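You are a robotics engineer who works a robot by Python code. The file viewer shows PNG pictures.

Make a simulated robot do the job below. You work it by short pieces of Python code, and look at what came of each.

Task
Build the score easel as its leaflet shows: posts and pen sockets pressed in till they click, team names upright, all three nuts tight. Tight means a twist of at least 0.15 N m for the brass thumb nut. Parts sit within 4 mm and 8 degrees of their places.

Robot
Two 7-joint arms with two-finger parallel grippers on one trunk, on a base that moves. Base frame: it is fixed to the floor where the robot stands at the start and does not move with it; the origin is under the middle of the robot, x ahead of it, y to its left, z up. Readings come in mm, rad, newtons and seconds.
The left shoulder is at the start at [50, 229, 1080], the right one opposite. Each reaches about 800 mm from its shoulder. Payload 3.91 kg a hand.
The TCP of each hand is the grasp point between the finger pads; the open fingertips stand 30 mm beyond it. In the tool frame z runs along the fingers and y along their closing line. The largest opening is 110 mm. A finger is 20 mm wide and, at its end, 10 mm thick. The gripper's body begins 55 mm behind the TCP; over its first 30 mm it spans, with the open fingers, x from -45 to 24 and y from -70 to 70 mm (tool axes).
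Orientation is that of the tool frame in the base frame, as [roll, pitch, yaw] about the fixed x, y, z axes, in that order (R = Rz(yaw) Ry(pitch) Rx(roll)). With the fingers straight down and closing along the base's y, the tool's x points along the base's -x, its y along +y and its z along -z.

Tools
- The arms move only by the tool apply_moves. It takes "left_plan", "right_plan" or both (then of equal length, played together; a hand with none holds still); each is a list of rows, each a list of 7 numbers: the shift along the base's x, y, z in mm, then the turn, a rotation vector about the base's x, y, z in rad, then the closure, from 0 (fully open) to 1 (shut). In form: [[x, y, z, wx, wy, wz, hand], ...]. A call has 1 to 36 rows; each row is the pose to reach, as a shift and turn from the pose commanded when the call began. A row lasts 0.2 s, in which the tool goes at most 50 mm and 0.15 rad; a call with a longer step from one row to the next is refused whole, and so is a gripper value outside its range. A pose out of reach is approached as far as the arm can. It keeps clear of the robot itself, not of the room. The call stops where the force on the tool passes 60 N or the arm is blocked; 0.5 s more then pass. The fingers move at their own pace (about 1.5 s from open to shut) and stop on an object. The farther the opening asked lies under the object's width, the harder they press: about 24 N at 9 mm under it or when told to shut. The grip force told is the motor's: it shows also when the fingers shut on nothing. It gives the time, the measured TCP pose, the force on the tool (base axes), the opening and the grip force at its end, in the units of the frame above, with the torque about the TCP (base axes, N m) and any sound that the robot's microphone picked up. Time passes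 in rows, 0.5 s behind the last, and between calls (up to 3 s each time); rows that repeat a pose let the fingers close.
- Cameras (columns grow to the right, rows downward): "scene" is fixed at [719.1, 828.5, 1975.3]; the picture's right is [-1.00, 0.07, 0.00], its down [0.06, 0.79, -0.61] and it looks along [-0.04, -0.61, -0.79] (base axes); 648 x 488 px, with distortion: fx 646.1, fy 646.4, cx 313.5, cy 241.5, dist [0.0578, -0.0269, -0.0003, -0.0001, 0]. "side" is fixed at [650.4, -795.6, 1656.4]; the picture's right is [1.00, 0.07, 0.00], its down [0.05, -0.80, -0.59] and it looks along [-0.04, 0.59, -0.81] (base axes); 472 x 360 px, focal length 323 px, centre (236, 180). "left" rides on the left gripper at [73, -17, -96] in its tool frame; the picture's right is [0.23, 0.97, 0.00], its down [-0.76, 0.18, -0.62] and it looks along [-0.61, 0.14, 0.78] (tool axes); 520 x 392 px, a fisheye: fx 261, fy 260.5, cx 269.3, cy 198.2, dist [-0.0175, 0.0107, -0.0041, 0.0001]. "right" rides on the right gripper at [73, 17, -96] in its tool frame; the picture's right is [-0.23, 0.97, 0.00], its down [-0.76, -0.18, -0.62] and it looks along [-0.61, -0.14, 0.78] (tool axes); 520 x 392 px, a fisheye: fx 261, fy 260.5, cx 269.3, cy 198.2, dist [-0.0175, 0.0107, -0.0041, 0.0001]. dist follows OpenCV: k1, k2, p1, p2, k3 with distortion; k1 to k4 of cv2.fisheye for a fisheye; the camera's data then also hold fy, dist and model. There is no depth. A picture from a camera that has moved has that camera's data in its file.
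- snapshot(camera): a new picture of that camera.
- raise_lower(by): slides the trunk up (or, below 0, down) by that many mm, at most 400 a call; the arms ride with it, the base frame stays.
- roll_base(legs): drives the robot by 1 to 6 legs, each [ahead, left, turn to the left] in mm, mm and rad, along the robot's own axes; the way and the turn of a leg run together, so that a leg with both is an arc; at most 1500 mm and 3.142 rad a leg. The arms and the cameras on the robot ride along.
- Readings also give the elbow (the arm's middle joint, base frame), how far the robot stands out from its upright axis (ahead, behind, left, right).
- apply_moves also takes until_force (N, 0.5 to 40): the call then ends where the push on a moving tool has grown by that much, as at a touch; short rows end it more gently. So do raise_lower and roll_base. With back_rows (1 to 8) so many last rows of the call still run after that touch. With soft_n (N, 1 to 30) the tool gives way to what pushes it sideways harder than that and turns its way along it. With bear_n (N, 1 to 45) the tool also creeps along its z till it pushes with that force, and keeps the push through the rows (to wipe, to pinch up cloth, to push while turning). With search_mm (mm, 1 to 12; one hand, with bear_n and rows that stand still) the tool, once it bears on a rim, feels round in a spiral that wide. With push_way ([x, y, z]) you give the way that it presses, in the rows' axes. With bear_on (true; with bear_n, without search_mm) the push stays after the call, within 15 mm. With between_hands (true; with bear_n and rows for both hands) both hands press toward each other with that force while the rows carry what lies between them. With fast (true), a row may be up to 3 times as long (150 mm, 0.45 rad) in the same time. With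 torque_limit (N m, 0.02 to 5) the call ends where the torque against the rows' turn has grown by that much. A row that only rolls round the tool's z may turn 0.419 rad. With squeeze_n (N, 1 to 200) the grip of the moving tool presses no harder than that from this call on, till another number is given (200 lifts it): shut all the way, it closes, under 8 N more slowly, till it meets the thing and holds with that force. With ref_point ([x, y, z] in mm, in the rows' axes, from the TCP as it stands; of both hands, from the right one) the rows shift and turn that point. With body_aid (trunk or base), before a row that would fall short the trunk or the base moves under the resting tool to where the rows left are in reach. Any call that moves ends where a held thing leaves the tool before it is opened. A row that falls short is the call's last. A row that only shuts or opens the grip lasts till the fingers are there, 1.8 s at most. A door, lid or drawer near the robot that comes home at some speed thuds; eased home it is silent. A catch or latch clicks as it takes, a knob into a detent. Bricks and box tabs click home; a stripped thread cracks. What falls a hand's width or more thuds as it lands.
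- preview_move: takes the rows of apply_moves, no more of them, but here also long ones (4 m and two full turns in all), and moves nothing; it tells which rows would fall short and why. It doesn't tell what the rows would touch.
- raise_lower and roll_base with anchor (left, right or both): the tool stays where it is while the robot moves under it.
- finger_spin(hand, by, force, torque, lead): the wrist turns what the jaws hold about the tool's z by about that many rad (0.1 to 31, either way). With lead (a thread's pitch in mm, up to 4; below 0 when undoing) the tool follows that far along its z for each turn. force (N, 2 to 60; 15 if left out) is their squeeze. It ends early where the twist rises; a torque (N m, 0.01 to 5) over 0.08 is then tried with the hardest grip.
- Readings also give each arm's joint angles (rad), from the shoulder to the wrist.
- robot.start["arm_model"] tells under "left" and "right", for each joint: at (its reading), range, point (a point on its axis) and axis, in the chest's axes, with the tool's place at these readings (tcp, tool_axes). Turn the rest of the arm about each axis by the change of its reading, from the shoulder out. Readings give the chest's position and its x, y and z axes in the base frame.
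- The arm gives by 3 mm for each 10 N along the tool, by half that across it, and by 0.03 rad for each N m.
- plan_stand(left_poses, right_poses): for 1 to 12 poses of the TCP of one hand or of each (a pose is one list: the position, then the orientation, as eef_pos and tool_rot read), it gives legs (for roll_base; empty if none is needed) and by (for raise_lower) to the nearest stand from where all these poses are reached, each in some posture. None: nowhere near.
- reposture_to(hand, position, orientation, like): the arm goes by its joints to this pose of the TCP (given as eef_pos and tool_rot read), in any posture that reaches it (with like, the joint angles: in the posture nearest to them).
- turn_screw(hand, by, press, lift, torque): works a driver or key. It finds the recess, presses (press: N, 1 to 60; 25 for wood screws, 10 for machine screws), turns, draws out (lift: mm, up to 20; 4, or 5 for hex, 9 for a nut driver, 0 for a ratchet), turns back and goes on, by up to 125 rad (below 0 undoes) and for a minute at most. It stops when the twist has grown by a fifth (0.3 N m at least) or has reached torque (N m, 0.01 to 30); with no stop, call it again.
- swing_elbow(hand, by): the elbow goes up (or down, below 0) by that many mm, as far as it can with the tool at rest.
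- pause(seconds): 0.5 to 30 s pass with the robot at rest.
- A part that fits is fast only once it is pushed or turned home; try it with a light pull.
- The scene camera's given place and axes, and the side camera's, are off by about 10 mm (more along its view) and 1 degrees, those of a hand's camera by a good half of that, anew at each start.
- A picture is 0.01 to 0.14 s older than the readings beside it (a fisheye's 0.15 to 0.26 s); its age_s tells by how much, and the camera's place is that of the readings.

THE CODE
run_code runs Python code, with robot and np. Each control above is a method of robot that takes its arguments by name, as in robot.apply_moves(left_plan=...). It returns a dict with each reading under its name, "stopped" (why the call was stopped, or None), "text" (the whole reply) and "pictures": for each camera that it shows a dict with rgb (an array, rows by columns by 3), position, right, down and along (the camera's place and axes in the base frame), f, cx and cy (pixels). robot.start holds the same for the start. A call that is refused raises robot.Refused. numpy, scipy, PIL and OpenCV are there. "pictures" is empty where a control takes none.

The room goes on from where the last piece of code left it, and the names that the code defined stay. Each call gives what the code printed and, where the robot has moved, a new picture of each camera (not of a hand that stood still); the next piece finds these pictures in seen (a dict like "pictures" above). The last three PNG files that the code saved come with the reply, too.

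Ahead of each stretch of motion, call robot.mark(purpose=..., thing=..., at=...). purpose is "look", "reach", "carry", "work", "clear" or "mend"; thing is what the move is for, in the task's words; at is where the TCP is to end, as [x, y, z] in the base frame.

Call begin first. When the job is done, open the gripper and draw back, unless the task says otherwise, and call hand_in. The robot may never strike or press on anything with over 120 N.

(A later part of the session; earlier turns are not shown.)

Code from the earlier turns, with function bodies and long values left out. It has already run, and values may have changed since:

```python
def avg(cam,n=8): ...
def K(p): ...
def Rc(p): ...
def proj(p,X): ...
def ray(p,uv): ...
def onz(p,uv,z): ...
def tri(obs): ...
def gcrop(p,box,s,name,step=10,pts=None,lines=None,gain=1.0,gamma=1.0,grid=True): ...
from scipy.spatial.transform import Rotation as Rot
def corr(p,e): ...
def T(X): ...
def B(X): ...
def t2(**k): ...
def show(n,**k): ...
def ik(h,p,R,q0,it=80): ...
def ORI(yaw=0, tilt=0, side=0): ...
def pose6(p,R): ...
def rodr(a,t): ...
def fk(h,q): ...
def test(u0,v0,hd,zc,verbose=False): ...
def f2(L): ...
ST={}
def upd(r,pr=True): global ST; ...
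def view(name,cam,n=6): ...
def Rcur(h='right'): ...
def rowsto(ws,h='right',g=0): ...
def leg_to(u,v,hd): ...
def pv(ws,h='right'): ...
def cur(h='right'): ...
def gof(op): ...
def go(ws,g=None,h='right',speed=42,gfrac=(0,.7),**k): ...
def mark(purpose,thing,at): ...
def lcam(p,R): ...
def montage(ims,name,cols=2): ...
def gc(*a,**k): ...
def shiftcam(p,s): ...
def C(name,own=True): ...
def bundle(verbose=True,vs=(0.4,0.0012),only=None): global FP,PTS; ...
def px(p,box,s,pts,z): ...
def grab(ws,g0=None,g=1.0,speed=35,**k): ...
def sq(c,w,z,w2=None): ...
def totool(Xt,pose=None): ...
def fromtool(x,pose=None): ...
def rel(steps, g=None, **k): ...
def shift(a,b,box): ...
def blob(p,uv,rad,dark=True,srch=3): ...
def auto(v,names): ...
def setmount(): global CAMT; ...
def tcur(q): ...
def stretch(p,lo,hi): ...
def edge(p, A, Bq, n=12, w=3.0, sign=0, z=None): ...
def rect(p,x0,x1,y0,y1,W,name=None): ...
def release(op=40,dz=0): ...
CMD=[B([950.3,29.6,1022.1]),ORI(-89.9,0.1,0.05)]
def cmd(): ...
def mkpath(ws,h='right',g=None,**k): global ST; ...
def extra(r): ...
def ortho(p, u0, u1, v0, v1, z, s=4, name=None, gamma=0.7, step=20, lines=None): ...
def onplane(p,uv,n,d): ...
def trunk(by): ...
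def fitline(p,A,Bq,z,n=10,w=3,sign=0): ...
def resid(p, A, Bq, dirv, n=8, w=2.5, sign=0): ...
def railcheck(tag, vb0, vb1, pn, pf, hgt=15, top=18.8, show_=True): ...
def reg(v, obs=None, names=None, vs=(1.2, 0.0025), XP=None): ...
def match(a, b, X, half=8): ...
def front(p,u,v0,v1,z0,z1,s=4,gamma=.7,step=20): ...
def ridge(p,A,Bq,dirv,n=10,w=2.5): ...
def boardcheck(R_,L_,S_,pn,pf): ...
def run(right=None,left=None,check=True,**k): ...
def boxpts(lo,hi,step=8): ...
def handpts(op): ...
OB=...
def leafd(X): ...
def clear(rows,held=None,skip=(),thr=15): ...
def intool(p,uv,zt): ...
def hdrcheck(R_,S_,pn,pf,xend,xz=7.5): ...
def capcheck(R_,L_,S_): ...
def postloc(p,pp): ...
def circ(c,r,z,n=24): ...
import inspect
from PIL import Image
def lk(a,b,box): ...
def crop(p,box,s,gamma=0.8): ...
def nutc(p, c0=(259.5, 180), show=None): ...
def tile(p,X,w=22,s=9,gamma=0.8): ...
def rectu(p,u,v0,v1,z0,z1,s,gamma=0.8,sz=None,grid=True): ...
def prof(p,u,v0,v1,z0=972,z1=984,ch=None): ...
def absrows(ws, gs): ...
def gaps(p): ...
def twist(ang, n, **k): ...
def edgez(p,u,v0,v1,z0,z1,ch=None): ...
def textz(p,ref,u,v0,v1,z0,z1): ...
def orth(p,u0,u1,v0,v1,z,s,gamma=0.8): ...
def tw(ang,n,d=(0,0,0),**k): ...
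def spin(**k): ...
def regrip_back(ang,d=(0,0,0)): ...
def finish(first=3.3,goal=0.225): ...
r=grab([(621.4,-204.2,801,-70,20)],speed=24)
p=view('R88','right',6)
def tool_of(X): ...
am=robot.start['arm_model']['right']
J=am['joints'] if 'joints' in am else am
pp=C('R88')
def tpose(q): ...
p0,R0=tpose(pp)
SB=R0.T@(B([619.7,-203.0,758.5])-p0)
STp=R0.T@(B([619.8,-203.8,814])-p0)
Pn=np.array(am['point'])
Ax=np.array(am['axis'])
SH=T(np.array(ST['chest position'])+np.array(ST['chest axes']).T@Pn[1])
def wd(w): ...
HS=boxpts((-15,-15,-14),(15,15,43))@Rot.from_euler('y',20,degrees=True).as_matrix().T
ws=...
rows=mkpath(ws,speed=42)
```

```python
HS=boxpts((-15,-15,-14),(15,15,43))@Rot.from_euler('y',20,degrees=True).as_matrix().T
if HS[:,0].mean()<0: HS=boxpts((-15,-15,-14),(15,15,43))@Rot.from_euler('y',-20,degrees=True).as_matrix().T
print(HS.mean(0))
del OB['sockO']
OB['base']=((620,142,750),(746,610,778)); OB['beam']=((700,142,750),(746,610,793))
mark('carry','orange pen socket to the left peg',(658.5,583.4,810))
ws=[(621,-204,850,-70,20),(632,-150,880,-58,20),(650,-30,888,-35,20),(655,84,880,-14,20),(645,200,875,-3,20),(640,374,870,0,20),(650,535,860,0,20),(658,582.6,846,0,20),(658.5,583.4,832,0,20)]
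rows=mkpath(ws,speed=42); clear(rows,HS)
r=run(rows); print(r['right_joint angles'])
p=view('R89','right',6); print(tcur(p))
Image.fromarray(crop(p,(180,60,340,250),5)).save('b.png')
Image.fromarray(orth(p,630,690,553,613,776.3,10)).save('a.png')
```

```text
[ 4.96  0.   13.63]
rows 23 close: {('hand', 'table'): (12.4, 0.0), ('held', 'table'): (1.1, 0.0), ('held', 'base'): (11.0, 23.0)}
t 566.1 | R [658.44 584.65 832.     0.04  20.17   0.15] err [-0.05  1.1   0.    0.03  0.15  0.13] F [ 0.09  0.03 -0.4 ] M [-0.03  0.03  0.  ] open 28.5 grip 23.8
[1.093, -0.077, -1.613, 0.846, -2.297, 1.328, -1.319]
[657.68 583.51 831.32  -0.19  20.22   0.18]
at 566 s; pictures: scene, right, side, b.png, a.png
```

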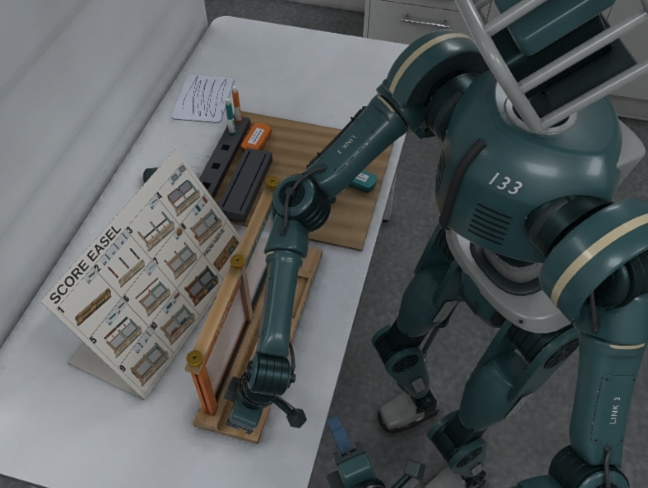

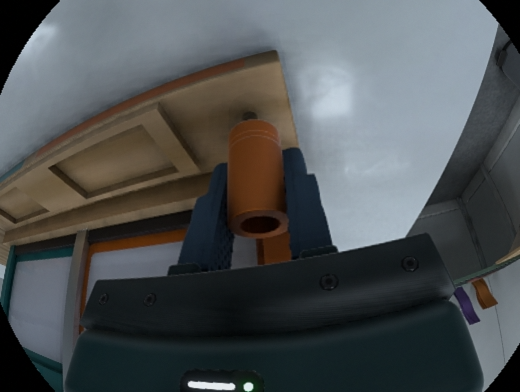

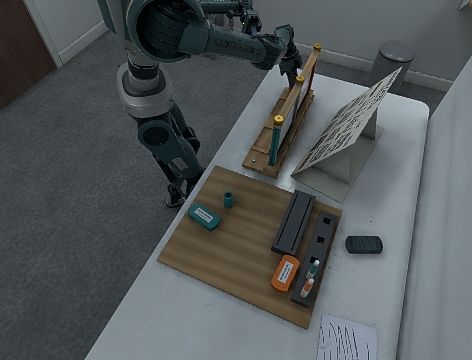

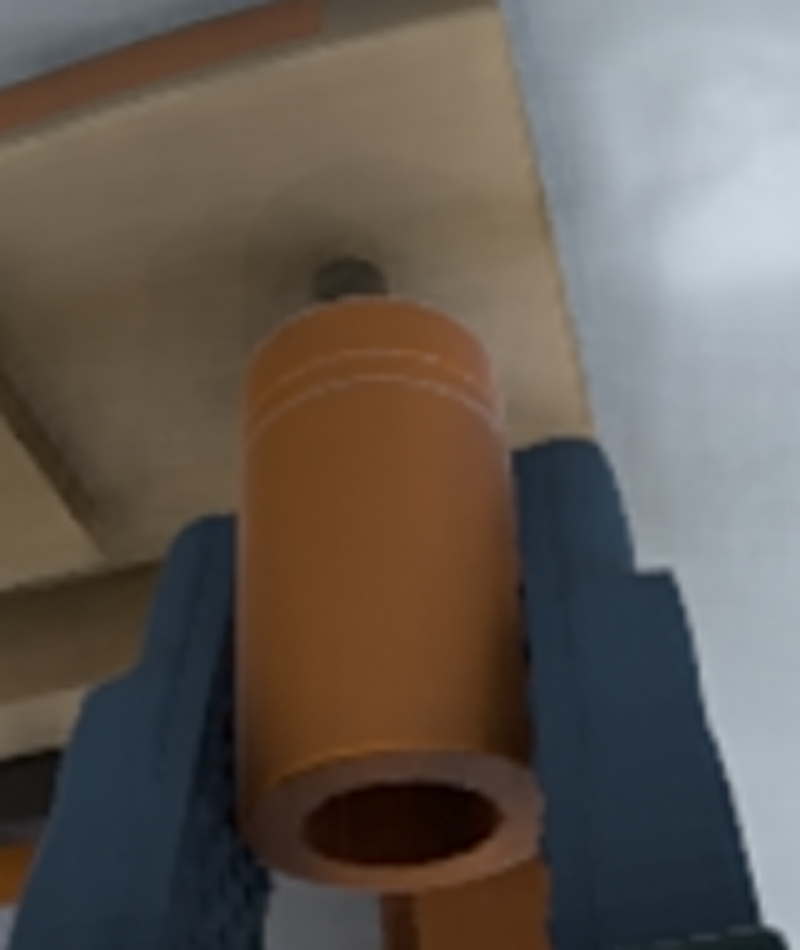

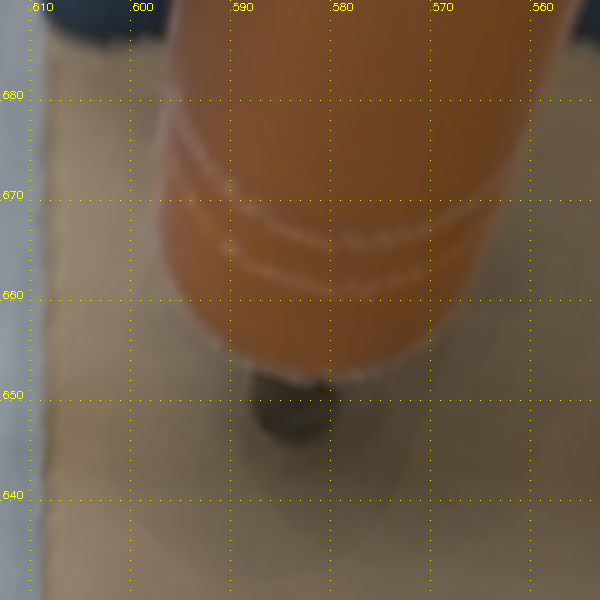

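```python
r=rel([(0.3,-1.2,-4),(0.5,-1.8,-8),(0.5,-1.8,-11),(0.5,-1.8,-13),(0.5,-1.8,-15),(0.5,-1.8,-17),(0.5,-1.8,-19),(0.5,-1.8,-21),(0.5,-1.8,-23),(0.5,-1.8,-25),(0.5,-1.8,-27)],until_force=4)
p=view('R90','right',6); print(tcur(p))
Image.fromarray(crop(p,(180,60,340,250),5)).save('b.png')
```

```text
t 567.9 | R [658.15 582.53 819.3   -0.14  20.11   0.38] err [-0.84  0.78  0.   -0.14  0.09  0.36] F [-0.68  0.71  0.2 ] M [ 0.02 -0.02  0.01] open 28.5 grip 24.0
   >> stopped in row 6 (right hand): the force on the tool changed by as much as was asked; the commanded pose now lies on the row's line, as far along as the tool got
[657.82 581.62 818.75  -0.21  20.18   0.25]
at 568 s; pictures: scene, right, side, b.png
```

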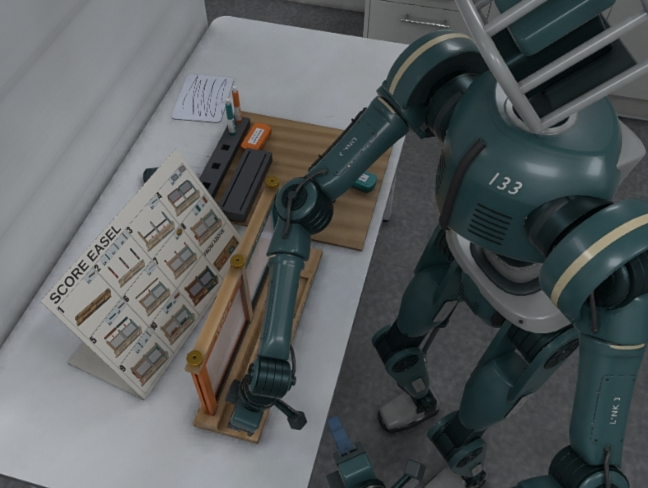

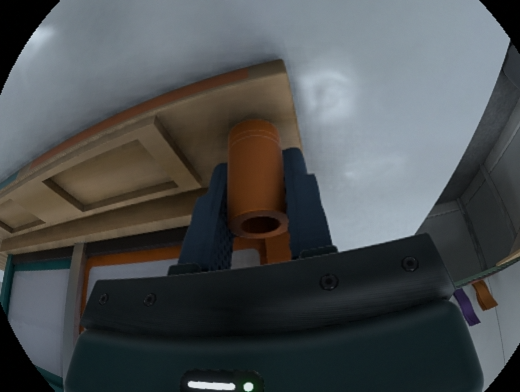

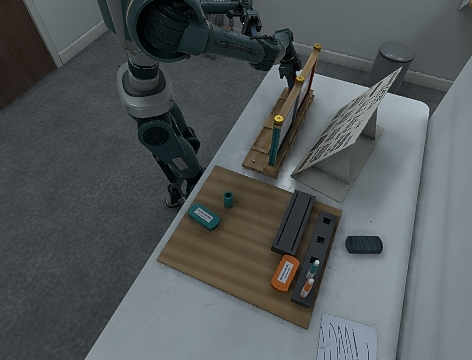

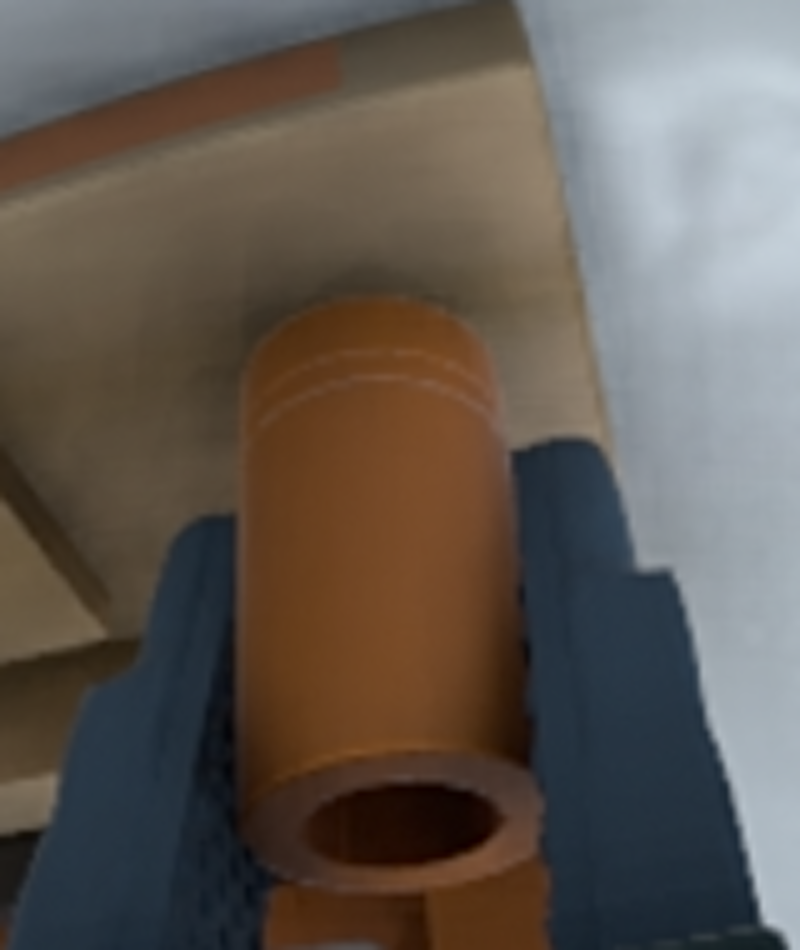

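```python
mark('work','orange pen socket on the left peg',(658.5,582.5,811))
r=run([[0,0,0,0,0,0,1.0]]*3,bear_n=12,search_mm=2.5,push_way=[0,0,-1])
p=view('R91','right',6); print(tcur(p))
Image.fromarray(crop(p,(180,60,340,250),5)).save('b.png')
```

```text
t 583.9 | R [657.91 583.18 814.9    0.32  19.71  -0.09] err [0. 0. 0. 0. 0. 0.] F [-1.64 -1.34  2.4 ] M [-0.02  0.08 -0.02] open 28.5 grip 23.8
   >> the right tool went since the first touch: [0.6, 0.2, -4.3] | heard: snap | stopped in row 3 (right hand): it sank and bears again, or is held from two sides; the commanded pose is now the measured one
[658.32 580.86 815.03   0.14  19.75   0.05]
at 584 s; pictures: scene, right, side, b.png
```

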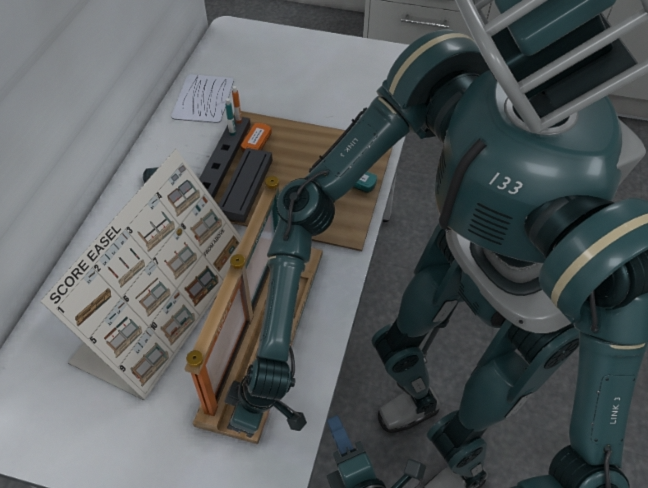

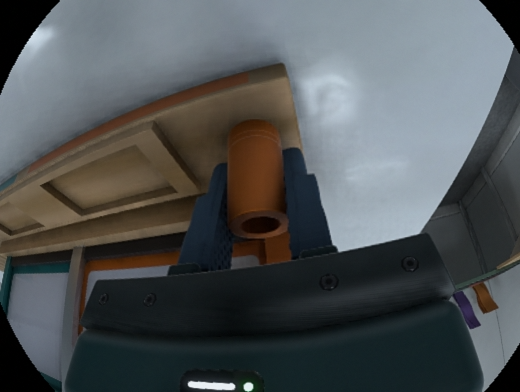

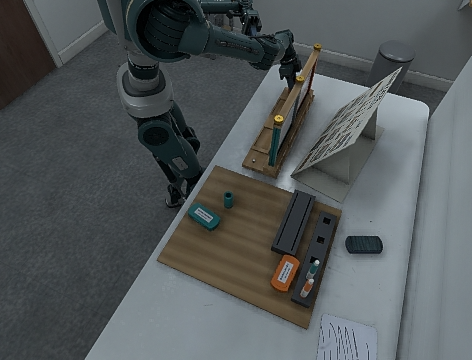

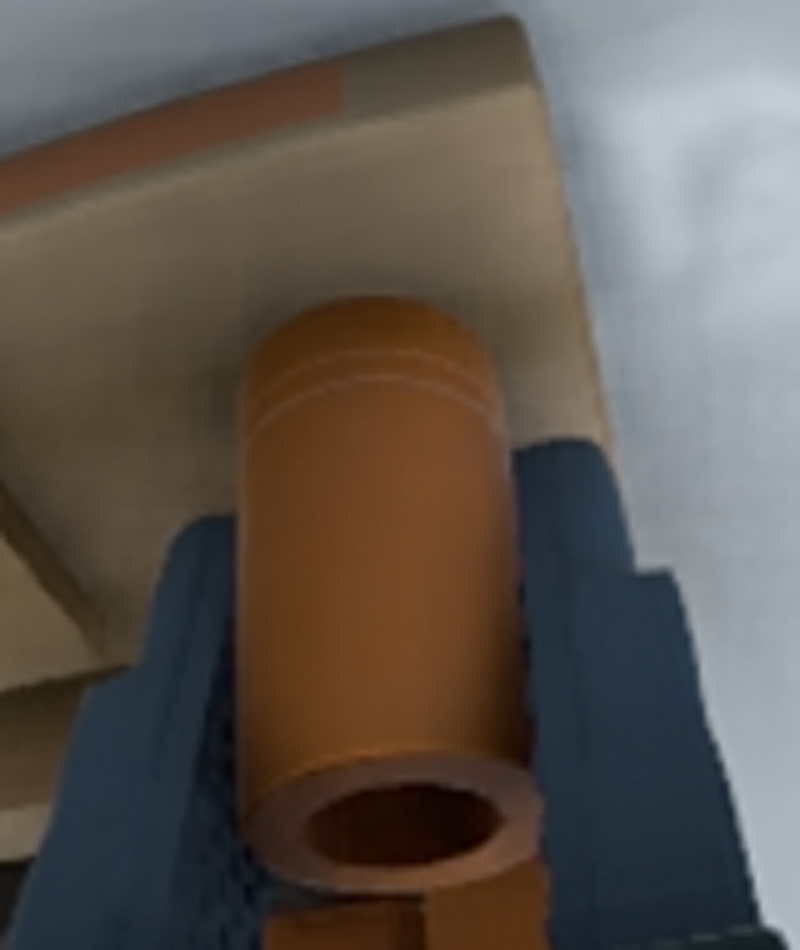

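```python
r=rel([(0,0,1.5),(0,0,3),(0,0,4)],until_force=3.5)
p=view('R92','right',6); print(tcur(p))
a_=np.asarray(C('R91')['f32'],float); b_=np.asarray(p['f32'],float)
print('base',lk(a_,b_,(120,95,215,200)),'end',lk(a_,b_,(255,55,305,115)),'socket',lk(a_,b_,(230,205,290,240)))
```

```text
t 585.0 | R [657.82 583.15 814.9    0.27  19.94  -0.03] err [-0.09 -0.03  0.   -0.06  0.23  0.06] F [-0.88 -0.21 -1.3 ] M [0.02 0.08 0.01] open 28.5 grip 23.9
   >> stopped in row 3 (right hand): the force on the tool changed by as much as was asked; the commanded pose now lies on the row's line, as far along as the tool got
[657.4  582.79 813.82   0.24  19.81   0.11]
base (array([-0.16, -0.28]), array([0.01, 0.01])) end (array([0.07, 0.03]), array([0.02, 0.02])) socket (array([ 0.01, -0.02]), array([0.01, 0.01]))
at 585 s; pictures: scene, side
```

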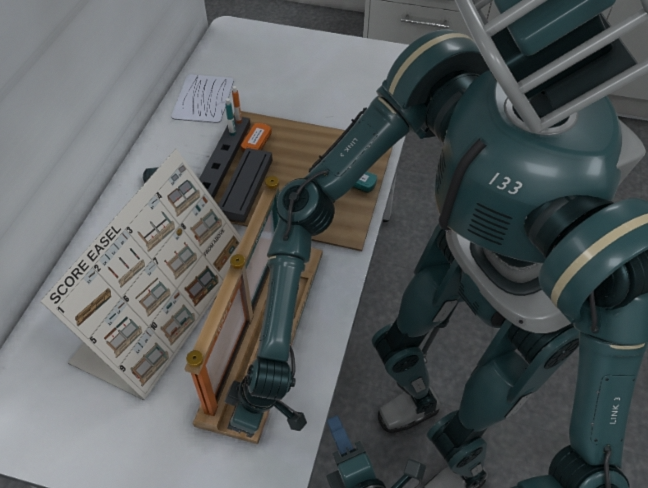

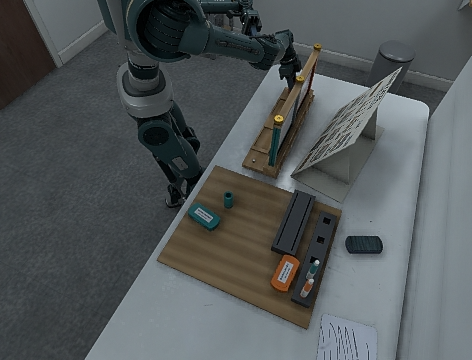

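```python
OB['sockL']=((642,568,770),(672,598,828))
SOCKL=T(tpose(p)[0]+tpose(p)[1]@STp); print('socket top L',SOCKL, T(np.array(ST['right_eef_pos'])+Rcur()@STp))
mark('clear','orange pen socket',(655,583,870))
g50=gof(50)
r=run([[0,0,0,0,0,0,g50]])
mark('reach','teal pen socket',(646.3,-27,801))
ws=[(657,583,850,0,20),(654,578,872,0,20),(648,520,880,0,20),(642,374,878,0,20),(645,166,874,0,20),(648,40,872,0,20),(646.5,-22,864,0,20),(646.3,-27,851,0,20)]
rows=mkpath(ws,speed=42); clear(rows)
print(np.round([T(CMD[0]+np.array(x[:3])) for x in rows[:5]],0).tolist())
print(robot.preview_move(right_plan=rows)['text'])
```

```text
socket top L [656.59 582.7  827.32] [656.98 583.08 828.39]
t 585.6 | R [658.01 583.22 815.1    0.27  19.94  -0.03] err [ 0.09  0.03  0.2  -0.06  0.23  0.06] F [-0.79 -0.18  0.1 ] M [-0.03 -0.    0.  ] open 50.3 grip 0.1
rows 18 close: {('hand', 'base'): (5.2, 0.0), ('hand', 'sockL'): (7.0, 1.5), ('hand', 'lefthand'): (7.0, 2.5), ('hand', 'sockT'): (10.9, 18.0)}
[[658.0, 583.0, 837.0], [654.0, 577.0, 873.0], [649.0, 537.0, 879.0], [647.0, 496.0, 880.0], [644.0, 455.0, 879.0]]
right hand would fall short: row 14 (row 14: joint 5 at its end (1 is at the shoulder); short by 21.0 mm and 0.0 rad; another posture of the arm reaches the last pose; with body_aid the robot looks for a place from which the rows are in reach)
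at 586 s; pictures: scene, right, side
```

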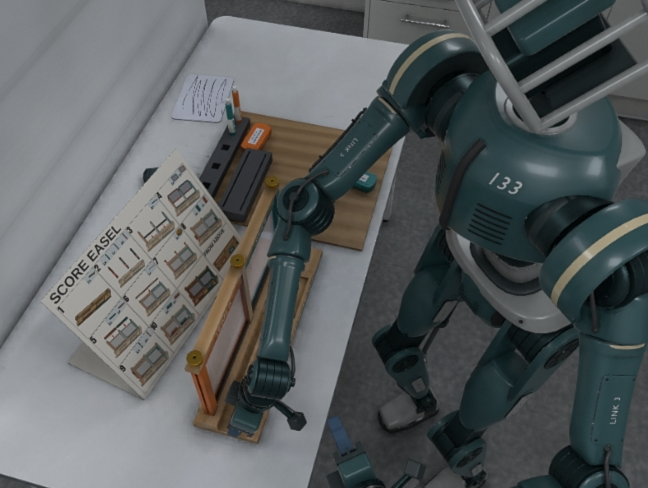

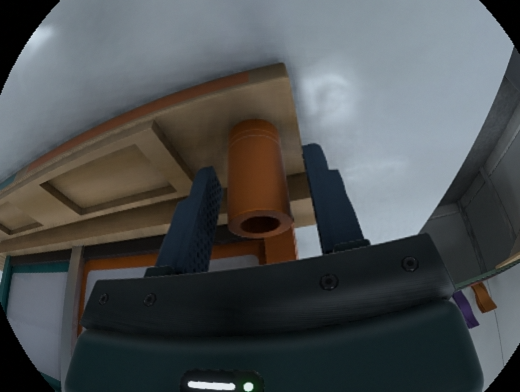

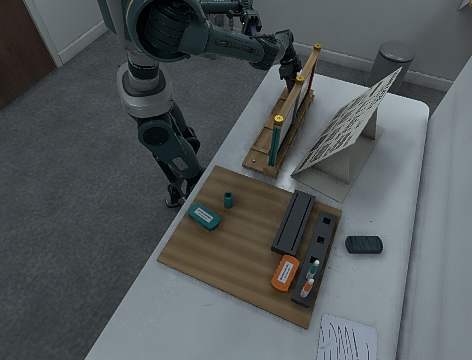

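```python
OB['erT']=((560,-138,755),(652,-80,783))
for yw in (-25,-35,-45):
    ws=[(657.5,583,850,0,20),(655,581,871,0,20),(650,530,880,0,20),(642,374,876,0,20),(643,200,872,-4,20),(652,84,870,yw*.45,20),(648,-15,865,yw*.92,20),(646.3,-27,851,yw,20)]
    rows=mkpath(ws,speed=42); clear(rows)
    rows2=mkpath(ws+[(646.3,-27,801,yw,20)],speed=42); clear(rows2)
    print(yw,robot.preview_move(right_plan=rows2)['text'])
print(np.round([T(CMD[0]+np.array(x[:3])) for x in rows[:5]],0).tolist())
```

```text
rows 18 close: {('hand', 'base'): (5.2, 0.0), ('hand', 'sockL'): (8.0, 1.5), ('hand', 'lefthand'): (7.1, 2.5), ('hand', 'sockT'): (8.5, 18.0)}
rows 20 close: {('hand', 'base'): (5.2, 0.0), ('hand', 'sockL'): (8.9, 1.5), ('hand', 'lefthand'): (7.6, 2.5), ('hand', 'sockT'): (5.2, 20.0), ('hand', 'erT'): (12.1, 20.0), ('hand', 'table'): (12.4, 20.0)}
-25 right hand would fall short: row 18, 19, 20 (row 18: joint 3, 5 at its end (1 is at the shoulder); short by 23.0 mm and 0.035 rad; another posture of the arm reaches the last pose; with body_aid the robot looks for a place from which the rows are in reach)
rows 18 close: {('hand', 'base'): (5.2, 0.0), ('hand', 'sockL'): (7.9, 1.5), ('hand', 'lefthand'): (7.1, 2.5), ('hand', 'sockT'): (6.6, 18.0)}
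rows 20 close: {('hand', 'base'): (5.2, 0.0), ('hand', 'sockL'): (8.9, 1.5), ('hand', 'lefthand'): (7.6, 2.5), ('hand', 'sockT'): (4.3, 20.0), ('hand', 'erT'): (12.2, 19.5), ('hand', 'table'): (12.4, 20.0)}
-35 right hand would fall short: row 19, 20 (row 19: joint 3, 5 at its end (1 is at the shoulder); short by 26.0 mm and 0.0 rad; another posture of the arm reaches the last pose; with body_aid the robot looks for a place from which the rows are in reach)
rows 19 close: {('hand', 'base'): (5.2, 0.0), ('hand', 'sockL'): (8.7, 1.5), ('hand', 'lefthand'): (7.4, 2.5), ('hand', 'sockT'): (6.0, 19.0)}
rows 20 close: {('hand', 'base'): (5.2, 0.0), ('hand', 'sockL'): (8.3, 1.5), ('hand', 'lefthand'): (7.2, 2.5), ('hand', 'sockT'): (4.0, 19.0), ('hand', 'erT'): (13.6, 19.5), ('hand', 'table'): (12.4, 20.0)}
-45 every row is in reach
[[658.0, 583.0, 837.0], [655.0, 580.0, 872.0], [651.0, 542.0, 880.0], [648.0, 502.0, 880.0], [645.0, 462.0, 879.0]]
at 586 s; pictures: scene, side
```

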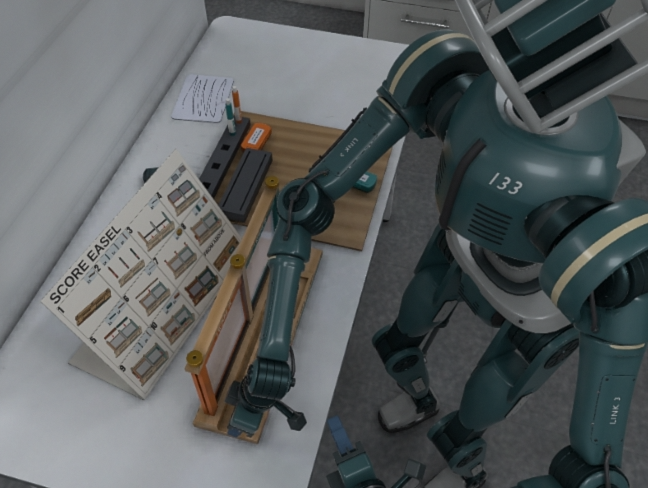

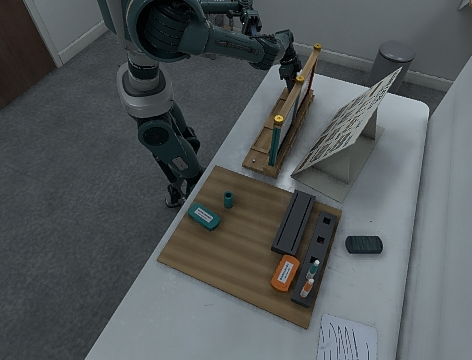

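```python
yw=-55; tl=14
ws=[(657.5,583,850,0,20),(655,578,878,0,20),(650,530,884,0,20),(642,374,878,0,18),(641,200,872,-5,15),(650,84,870,yw*.45,tl),(648,-15,865,yw*.92,tl),(646.3,-27,851,yw,tl)]
rows=mkpath(ws,speed=42)
rows=absrows([(657.7,583,834,0.1,20),(656.5,582.5,862,0,20),(654,570,881,0,20)],[g50]*3)+rows[2:]
clear(rows)
print(np.round([T(CMD[0]+np.array(x[:3])) for x in rows[:6]],0).tolist())
chain=rows+absrows([(646.3,-27,801,yw,tl),(646.3,-27,850,yw,tl),(652,40,860,-35,tl),(654,110,850,-10,tl),(657,166,835,0,tl),(657,166,814,0,tl),(657,166,880,0,tl)],[1.0]*7)
t=robot.preview_move(right_plan=chain)['text']; print(t)
if 'every row' in t:
    r=run(rows); print(r['right_joint angles'])
    p=view('R93','right',6); print(tcur(p))
    Image.fromarray(orth(p,622,672,-51,-1,814,10)).save('a.png')
```

```text
rows 21 close: {('hand', 'base'): (5.2, 0.0), ('hand', 'sockL'): (9.7, 1.5), ('hand', 'lefthand'): (4.0, 3.5), ('hand', 'sockT'): (6.4, 21.0)}
[[658.0, 583.0, 834.0], [656.0, 582.0, 862.0], [654.0, 570.0, 881.0], [651.0, 545.0, 884.0], [648.0, 505.0, 884.0], [646.0, 465.0, 882.0]]
every row is in reach
t 590.2 | R [644.97 -26.4  850.1  -54.97  13.92  -0.21] err [-1.17  0.53 -0.79  0.03 -0.07 -0.18] F [-0.74  0.58  0.1 ] M [ 0.01  0.01 -0.03] open 50.3 grip 0.1
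[0.775, 1.772, -1.937, 2.285, -2.602, 0.897, -0.421]
[646.65 -25.65 849.13 -55.03  13.76  -0.07]
at 590 s; pictures: scene, right, side, a.png
```

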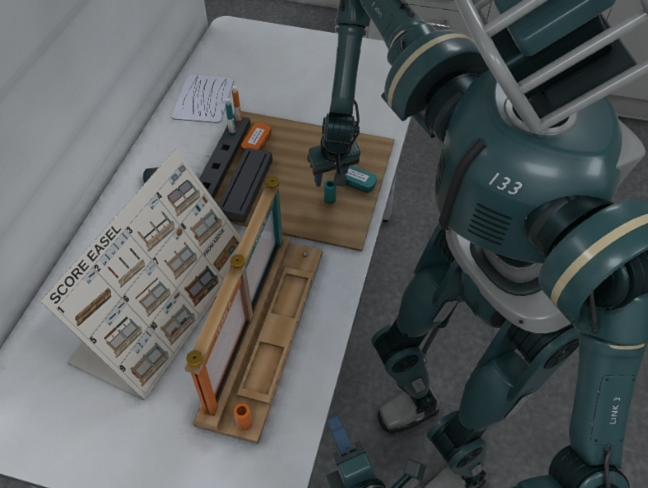

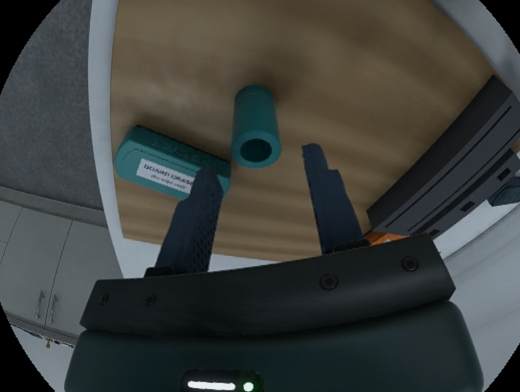

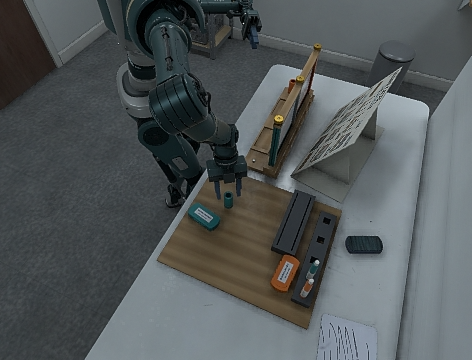

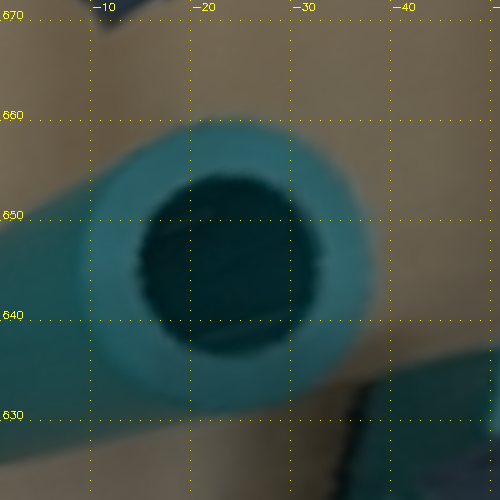

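```python
r=grab([(646.4,-26.4,801,-55,14)],speed=24); print(r['right_joint angles'])
p=view('R94','right',6); print(tcur(p))
Image.fromarray(np.hstack([orth(p,622,672,-51,-1,814,10),orth(p,622,672,-51,-1,758.5,10)])).save('a.png')
```

```text
t 592.1 | R [647.44 -26.15 801.3  -54.97  13.98  -0.15] err [ 0.91  0.22  0.26  0.03 -0.02 -0.13] F [ 0.2  -0.56 -0.8 ] M [0.01 0.   0.  ] open 29.0 grip 23.7
[0.731, 1.606, -1.993, 2.136, -2.697, 0.845, -0.281]
[647.31 -27.52 799.78 -55.08  13.98  -0.07]
at 592 s; pictures: scene, right, side, a.png
```

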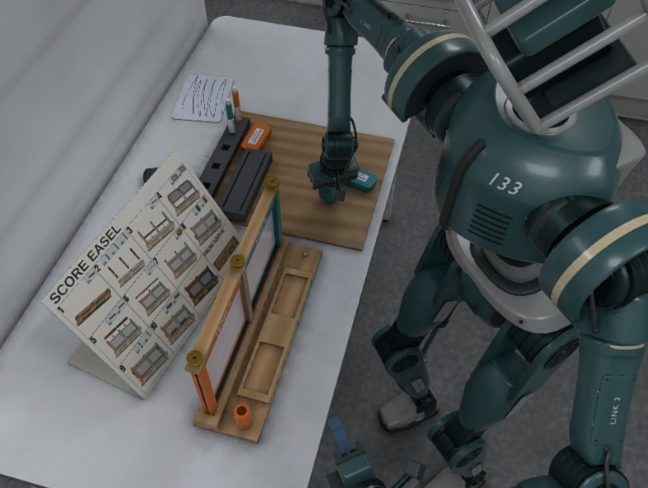

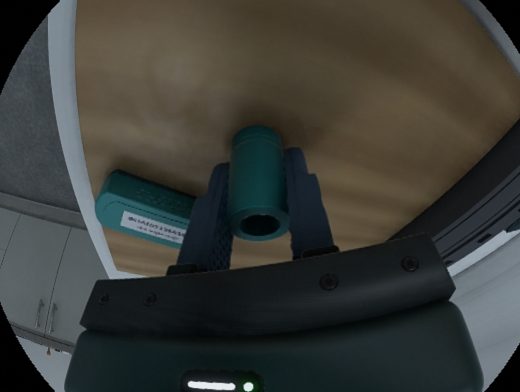

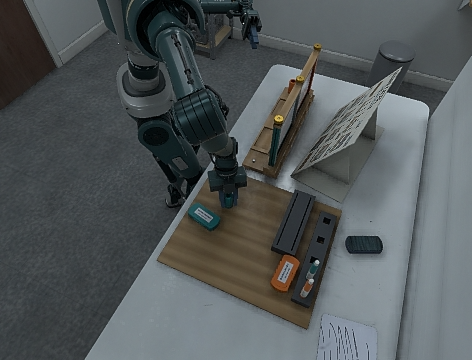

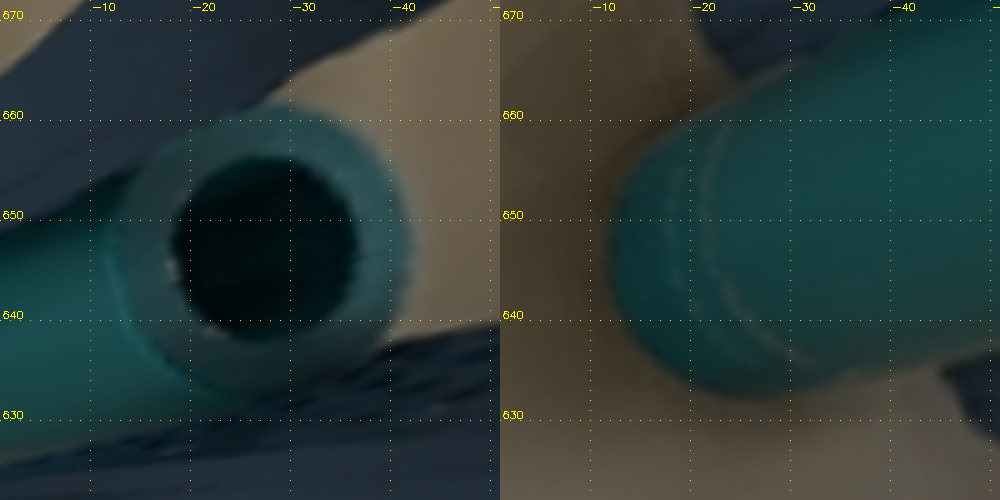

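```python
p0,R0=tpose(C('R94')); SB2=R0.T@(B([647.1,-26.8,758.5])-p0); STp2=R0.T@(B([647.3,-27.4,814])-p0); print(SB2,STp2)
HS2=boxpts((-15,-15,-14),(15,15,42))@Rot.from_euler('y',14,degrees=True).as_matrix().T
del OB['sockT']
mark('carry','teal pen socket to the right peg',(656.3,166.5,815))
ws=[(647,-24,826,-55,14),(650,20,850,-42,14),(653,100,852,-16,14),(656,158,844,-1,14),(656.3,166.5,832,0,14)]
rows=mkpath(ws,speed=34); clear(rows,HS2)
r=run(rows); print(r['right_joint angles'])
p=view('R95','right',6); print(tcur(p), T(tpose(p)[0]+tpose(p)[1]@SB2))
Image.fromarray(crop(p,(180,60,340,250),5,0.6)).save('b.png')
Image.fromarray(orth(p,630,690,136,196,771.5,10,0.6)).save('a.png')
```

```text
[10.66  0.29 39.89] [ -3.33   0.04 -13.82]
rows 11 close: {('hand', 'table'): (12.5, 0.0), ('held', 'table'): (2.0, 0.0), ('held', 'base'): (12.0, 11.0)}
t 594.8 | R [656.86 166.46 829.7   -0.36  14.04   0.21] err [ 0.49 -0.04 -2.02 -0.32  0.03  0.18] F [-0.47 -0.17 -0.6 ] M [ 0.   -0.01 -0.02] open 28.9 grip 24.4
[0.949, 1.257, -1.906, 2.248, -2.644, 1.155, -1.03]
[656.27 165.81 831.13  -0.35  14.12   0.21] [655.66 166.25 789.85]
at 595 s; pictures: scene, right, side, b.png, a.png
```

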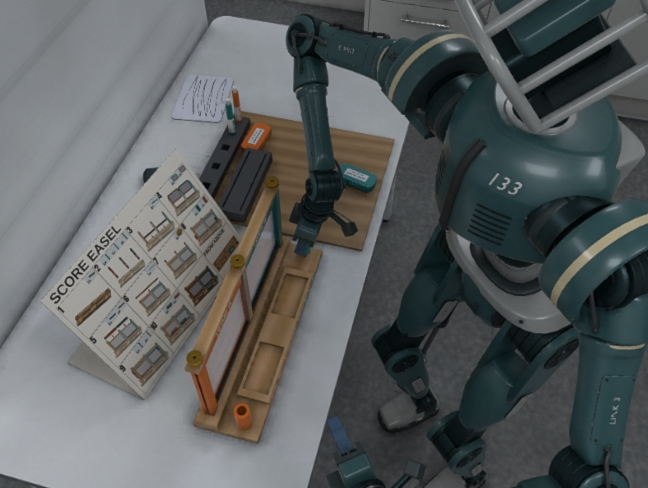

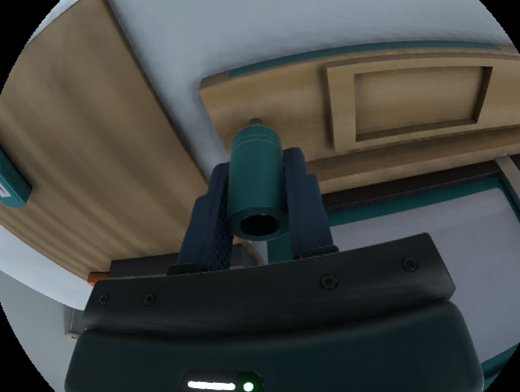

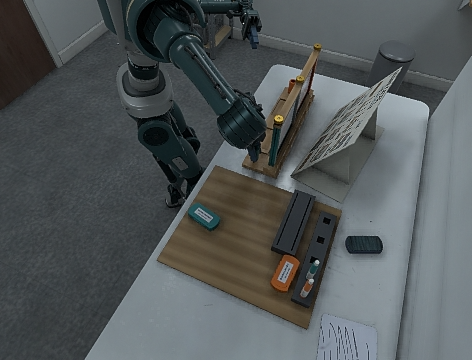

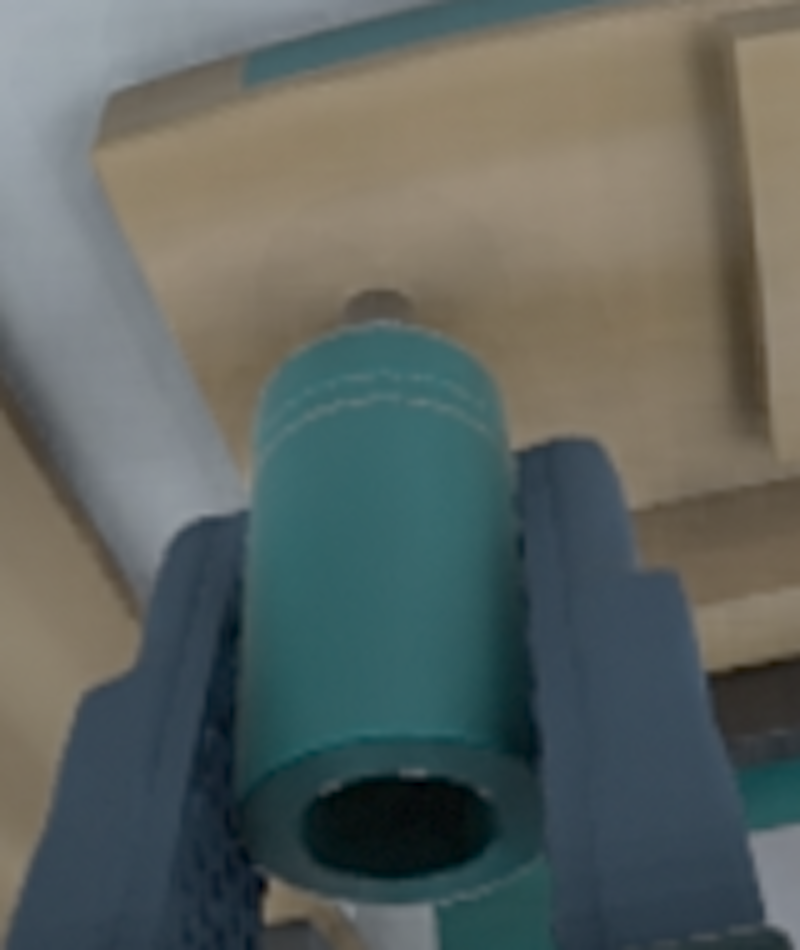

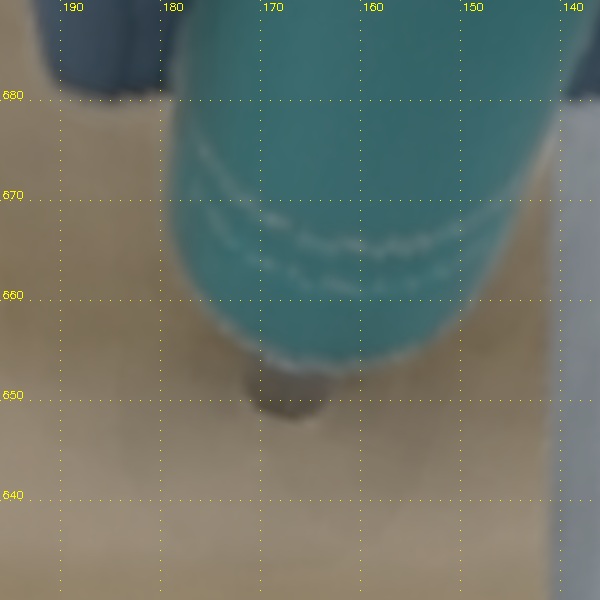

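```python
Image.fromarray(np.vstack([orth(C('R95'),610,715,130,360,777,5),orth(C('R72'),610,715,130,360,777,5)])).save('a.png')
Image.fromarray(np.vstack([orth(C('R89'),610,715,385,615,777,5),orth(C('R92'),610,715,385,615,777,5)])).save('b.png')
```

```text
at 595 s; pictures: a.png, b.png
```

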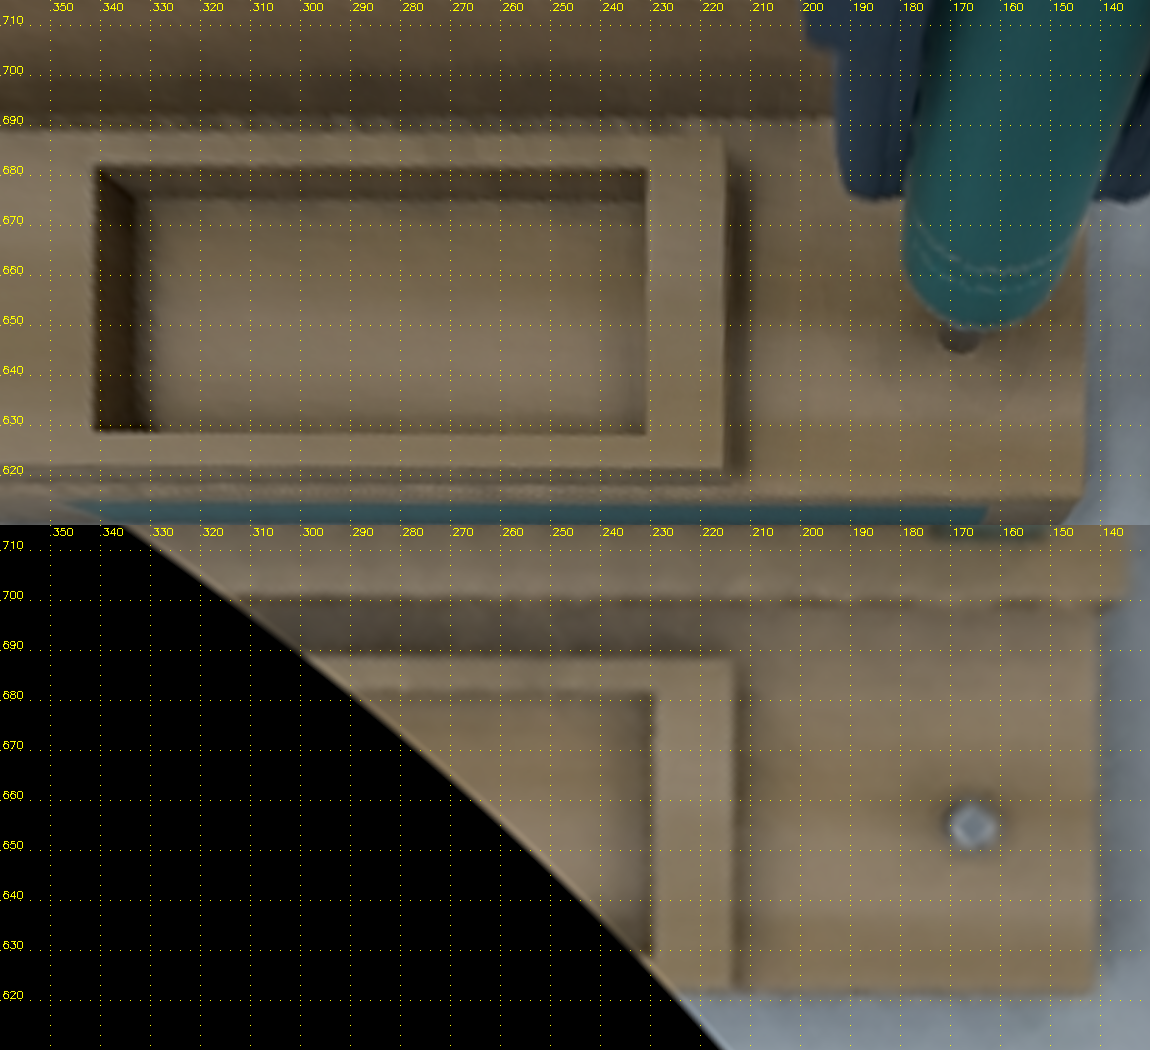

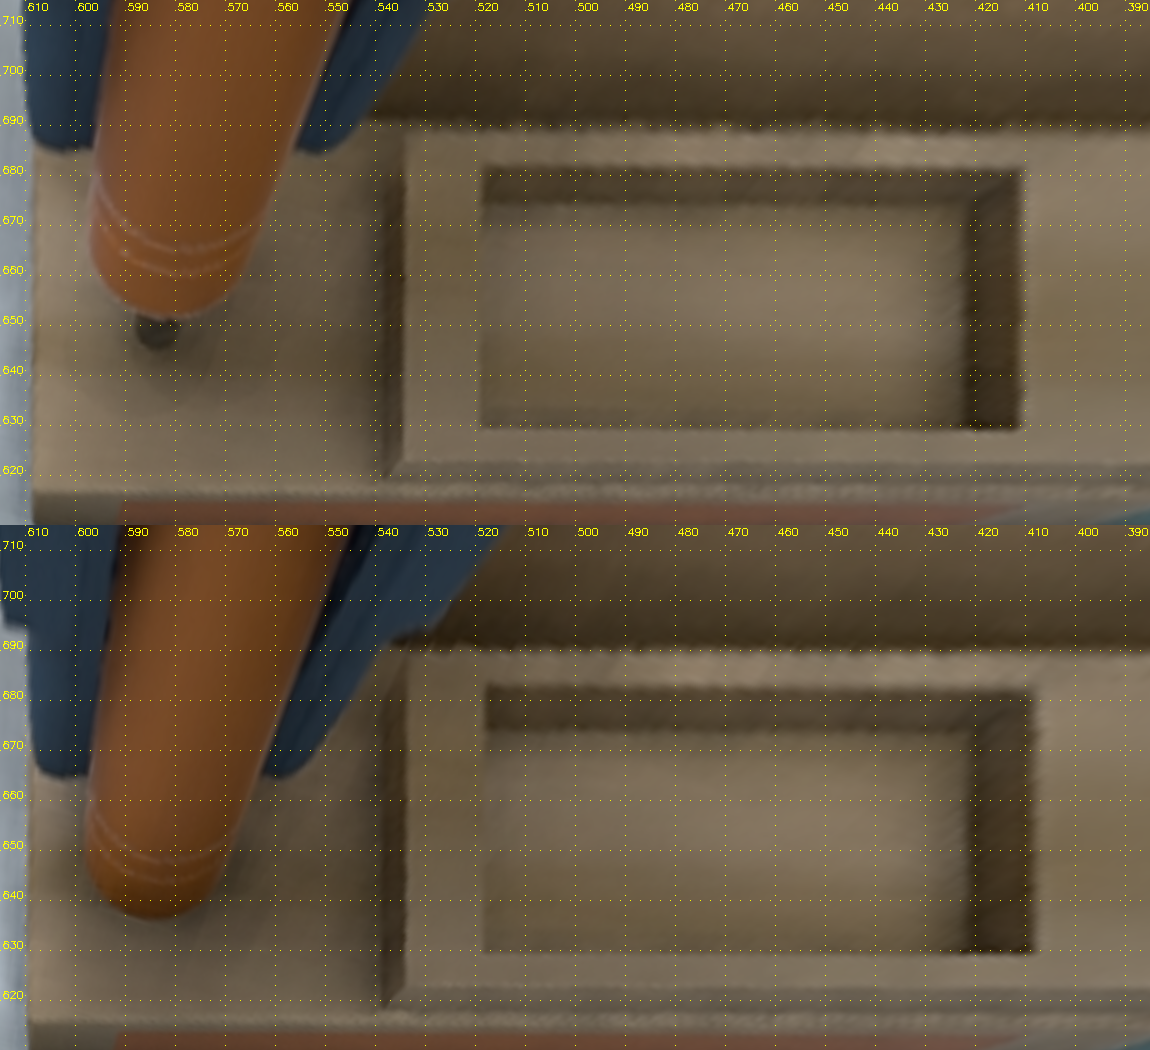

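```python
r=rel([(-0.4,0.4,-4),(-0.6,0.6,-8),(-0.6,0.6,-10.5),(-0.6,0.6,-12.5),(-0.6,0.6,-14.5),(-0.6,0.6,-16.5),(-0.6,0.6,-18.5),(-0.6,0.6,-20.5),(-0.6,0.6,-22)],until_force=5)
```

```text
t 596.5 | R [655.73 167.22 818.1   -0.36  14.04   0.21] err [-0.04  0.12 -0.   -0.32  0.03  0.18] F [0.5  0.08 0.1 ] M [0.   0.   0.02] open 28.9 grip 23.8
   >> stopped in row 6 (right hand): the force on the tool changed by as much as was asked; the commanded pose now lies on the row's line, as far along as the tool got
at 597 s; pictures: scene, right, side
```

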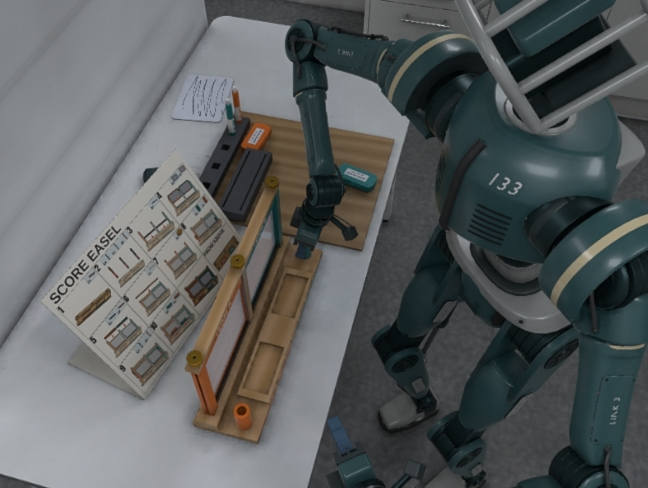

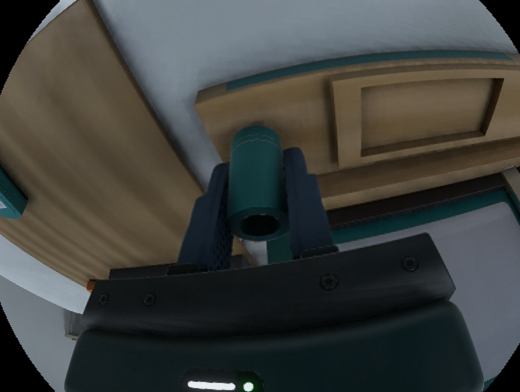

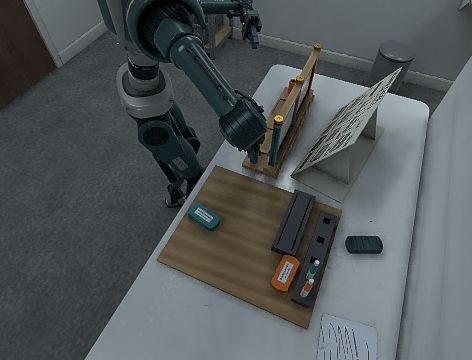

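```python
mark('work','teal pen socket on the right peg',(655.7,167.2,814))
r=rel([(0,0,-z) for z in (1.5,3,4.5,6,7.5,9,10.5)],until_force=14)
p=view('R96','right',6); print(tcur(p), T(tpose(p)[0]+tpose(p)[1]@SB2))
```

```text
t 598.5 | R [655.54 165.98 813.8   -0.25  14.09   0.03] err [-0.23 -1.12  0.   -0.21  0.09  0.01] F [-0.35  1.26 -5.  ] M [0.01 0.01 0.01] open 28.9 grip 23.7
   >> heard: snap | stopped in row 7 (right hand): the force on the tool changed by as much as was asked; the commanded pose now lies on the row's line, as far along as the tool got
[656.95 165.01 811.2   -0.42  14.18  -0.01] [656.39 165.3  769.92]
at 599 s; pictures: scene, right, side
```

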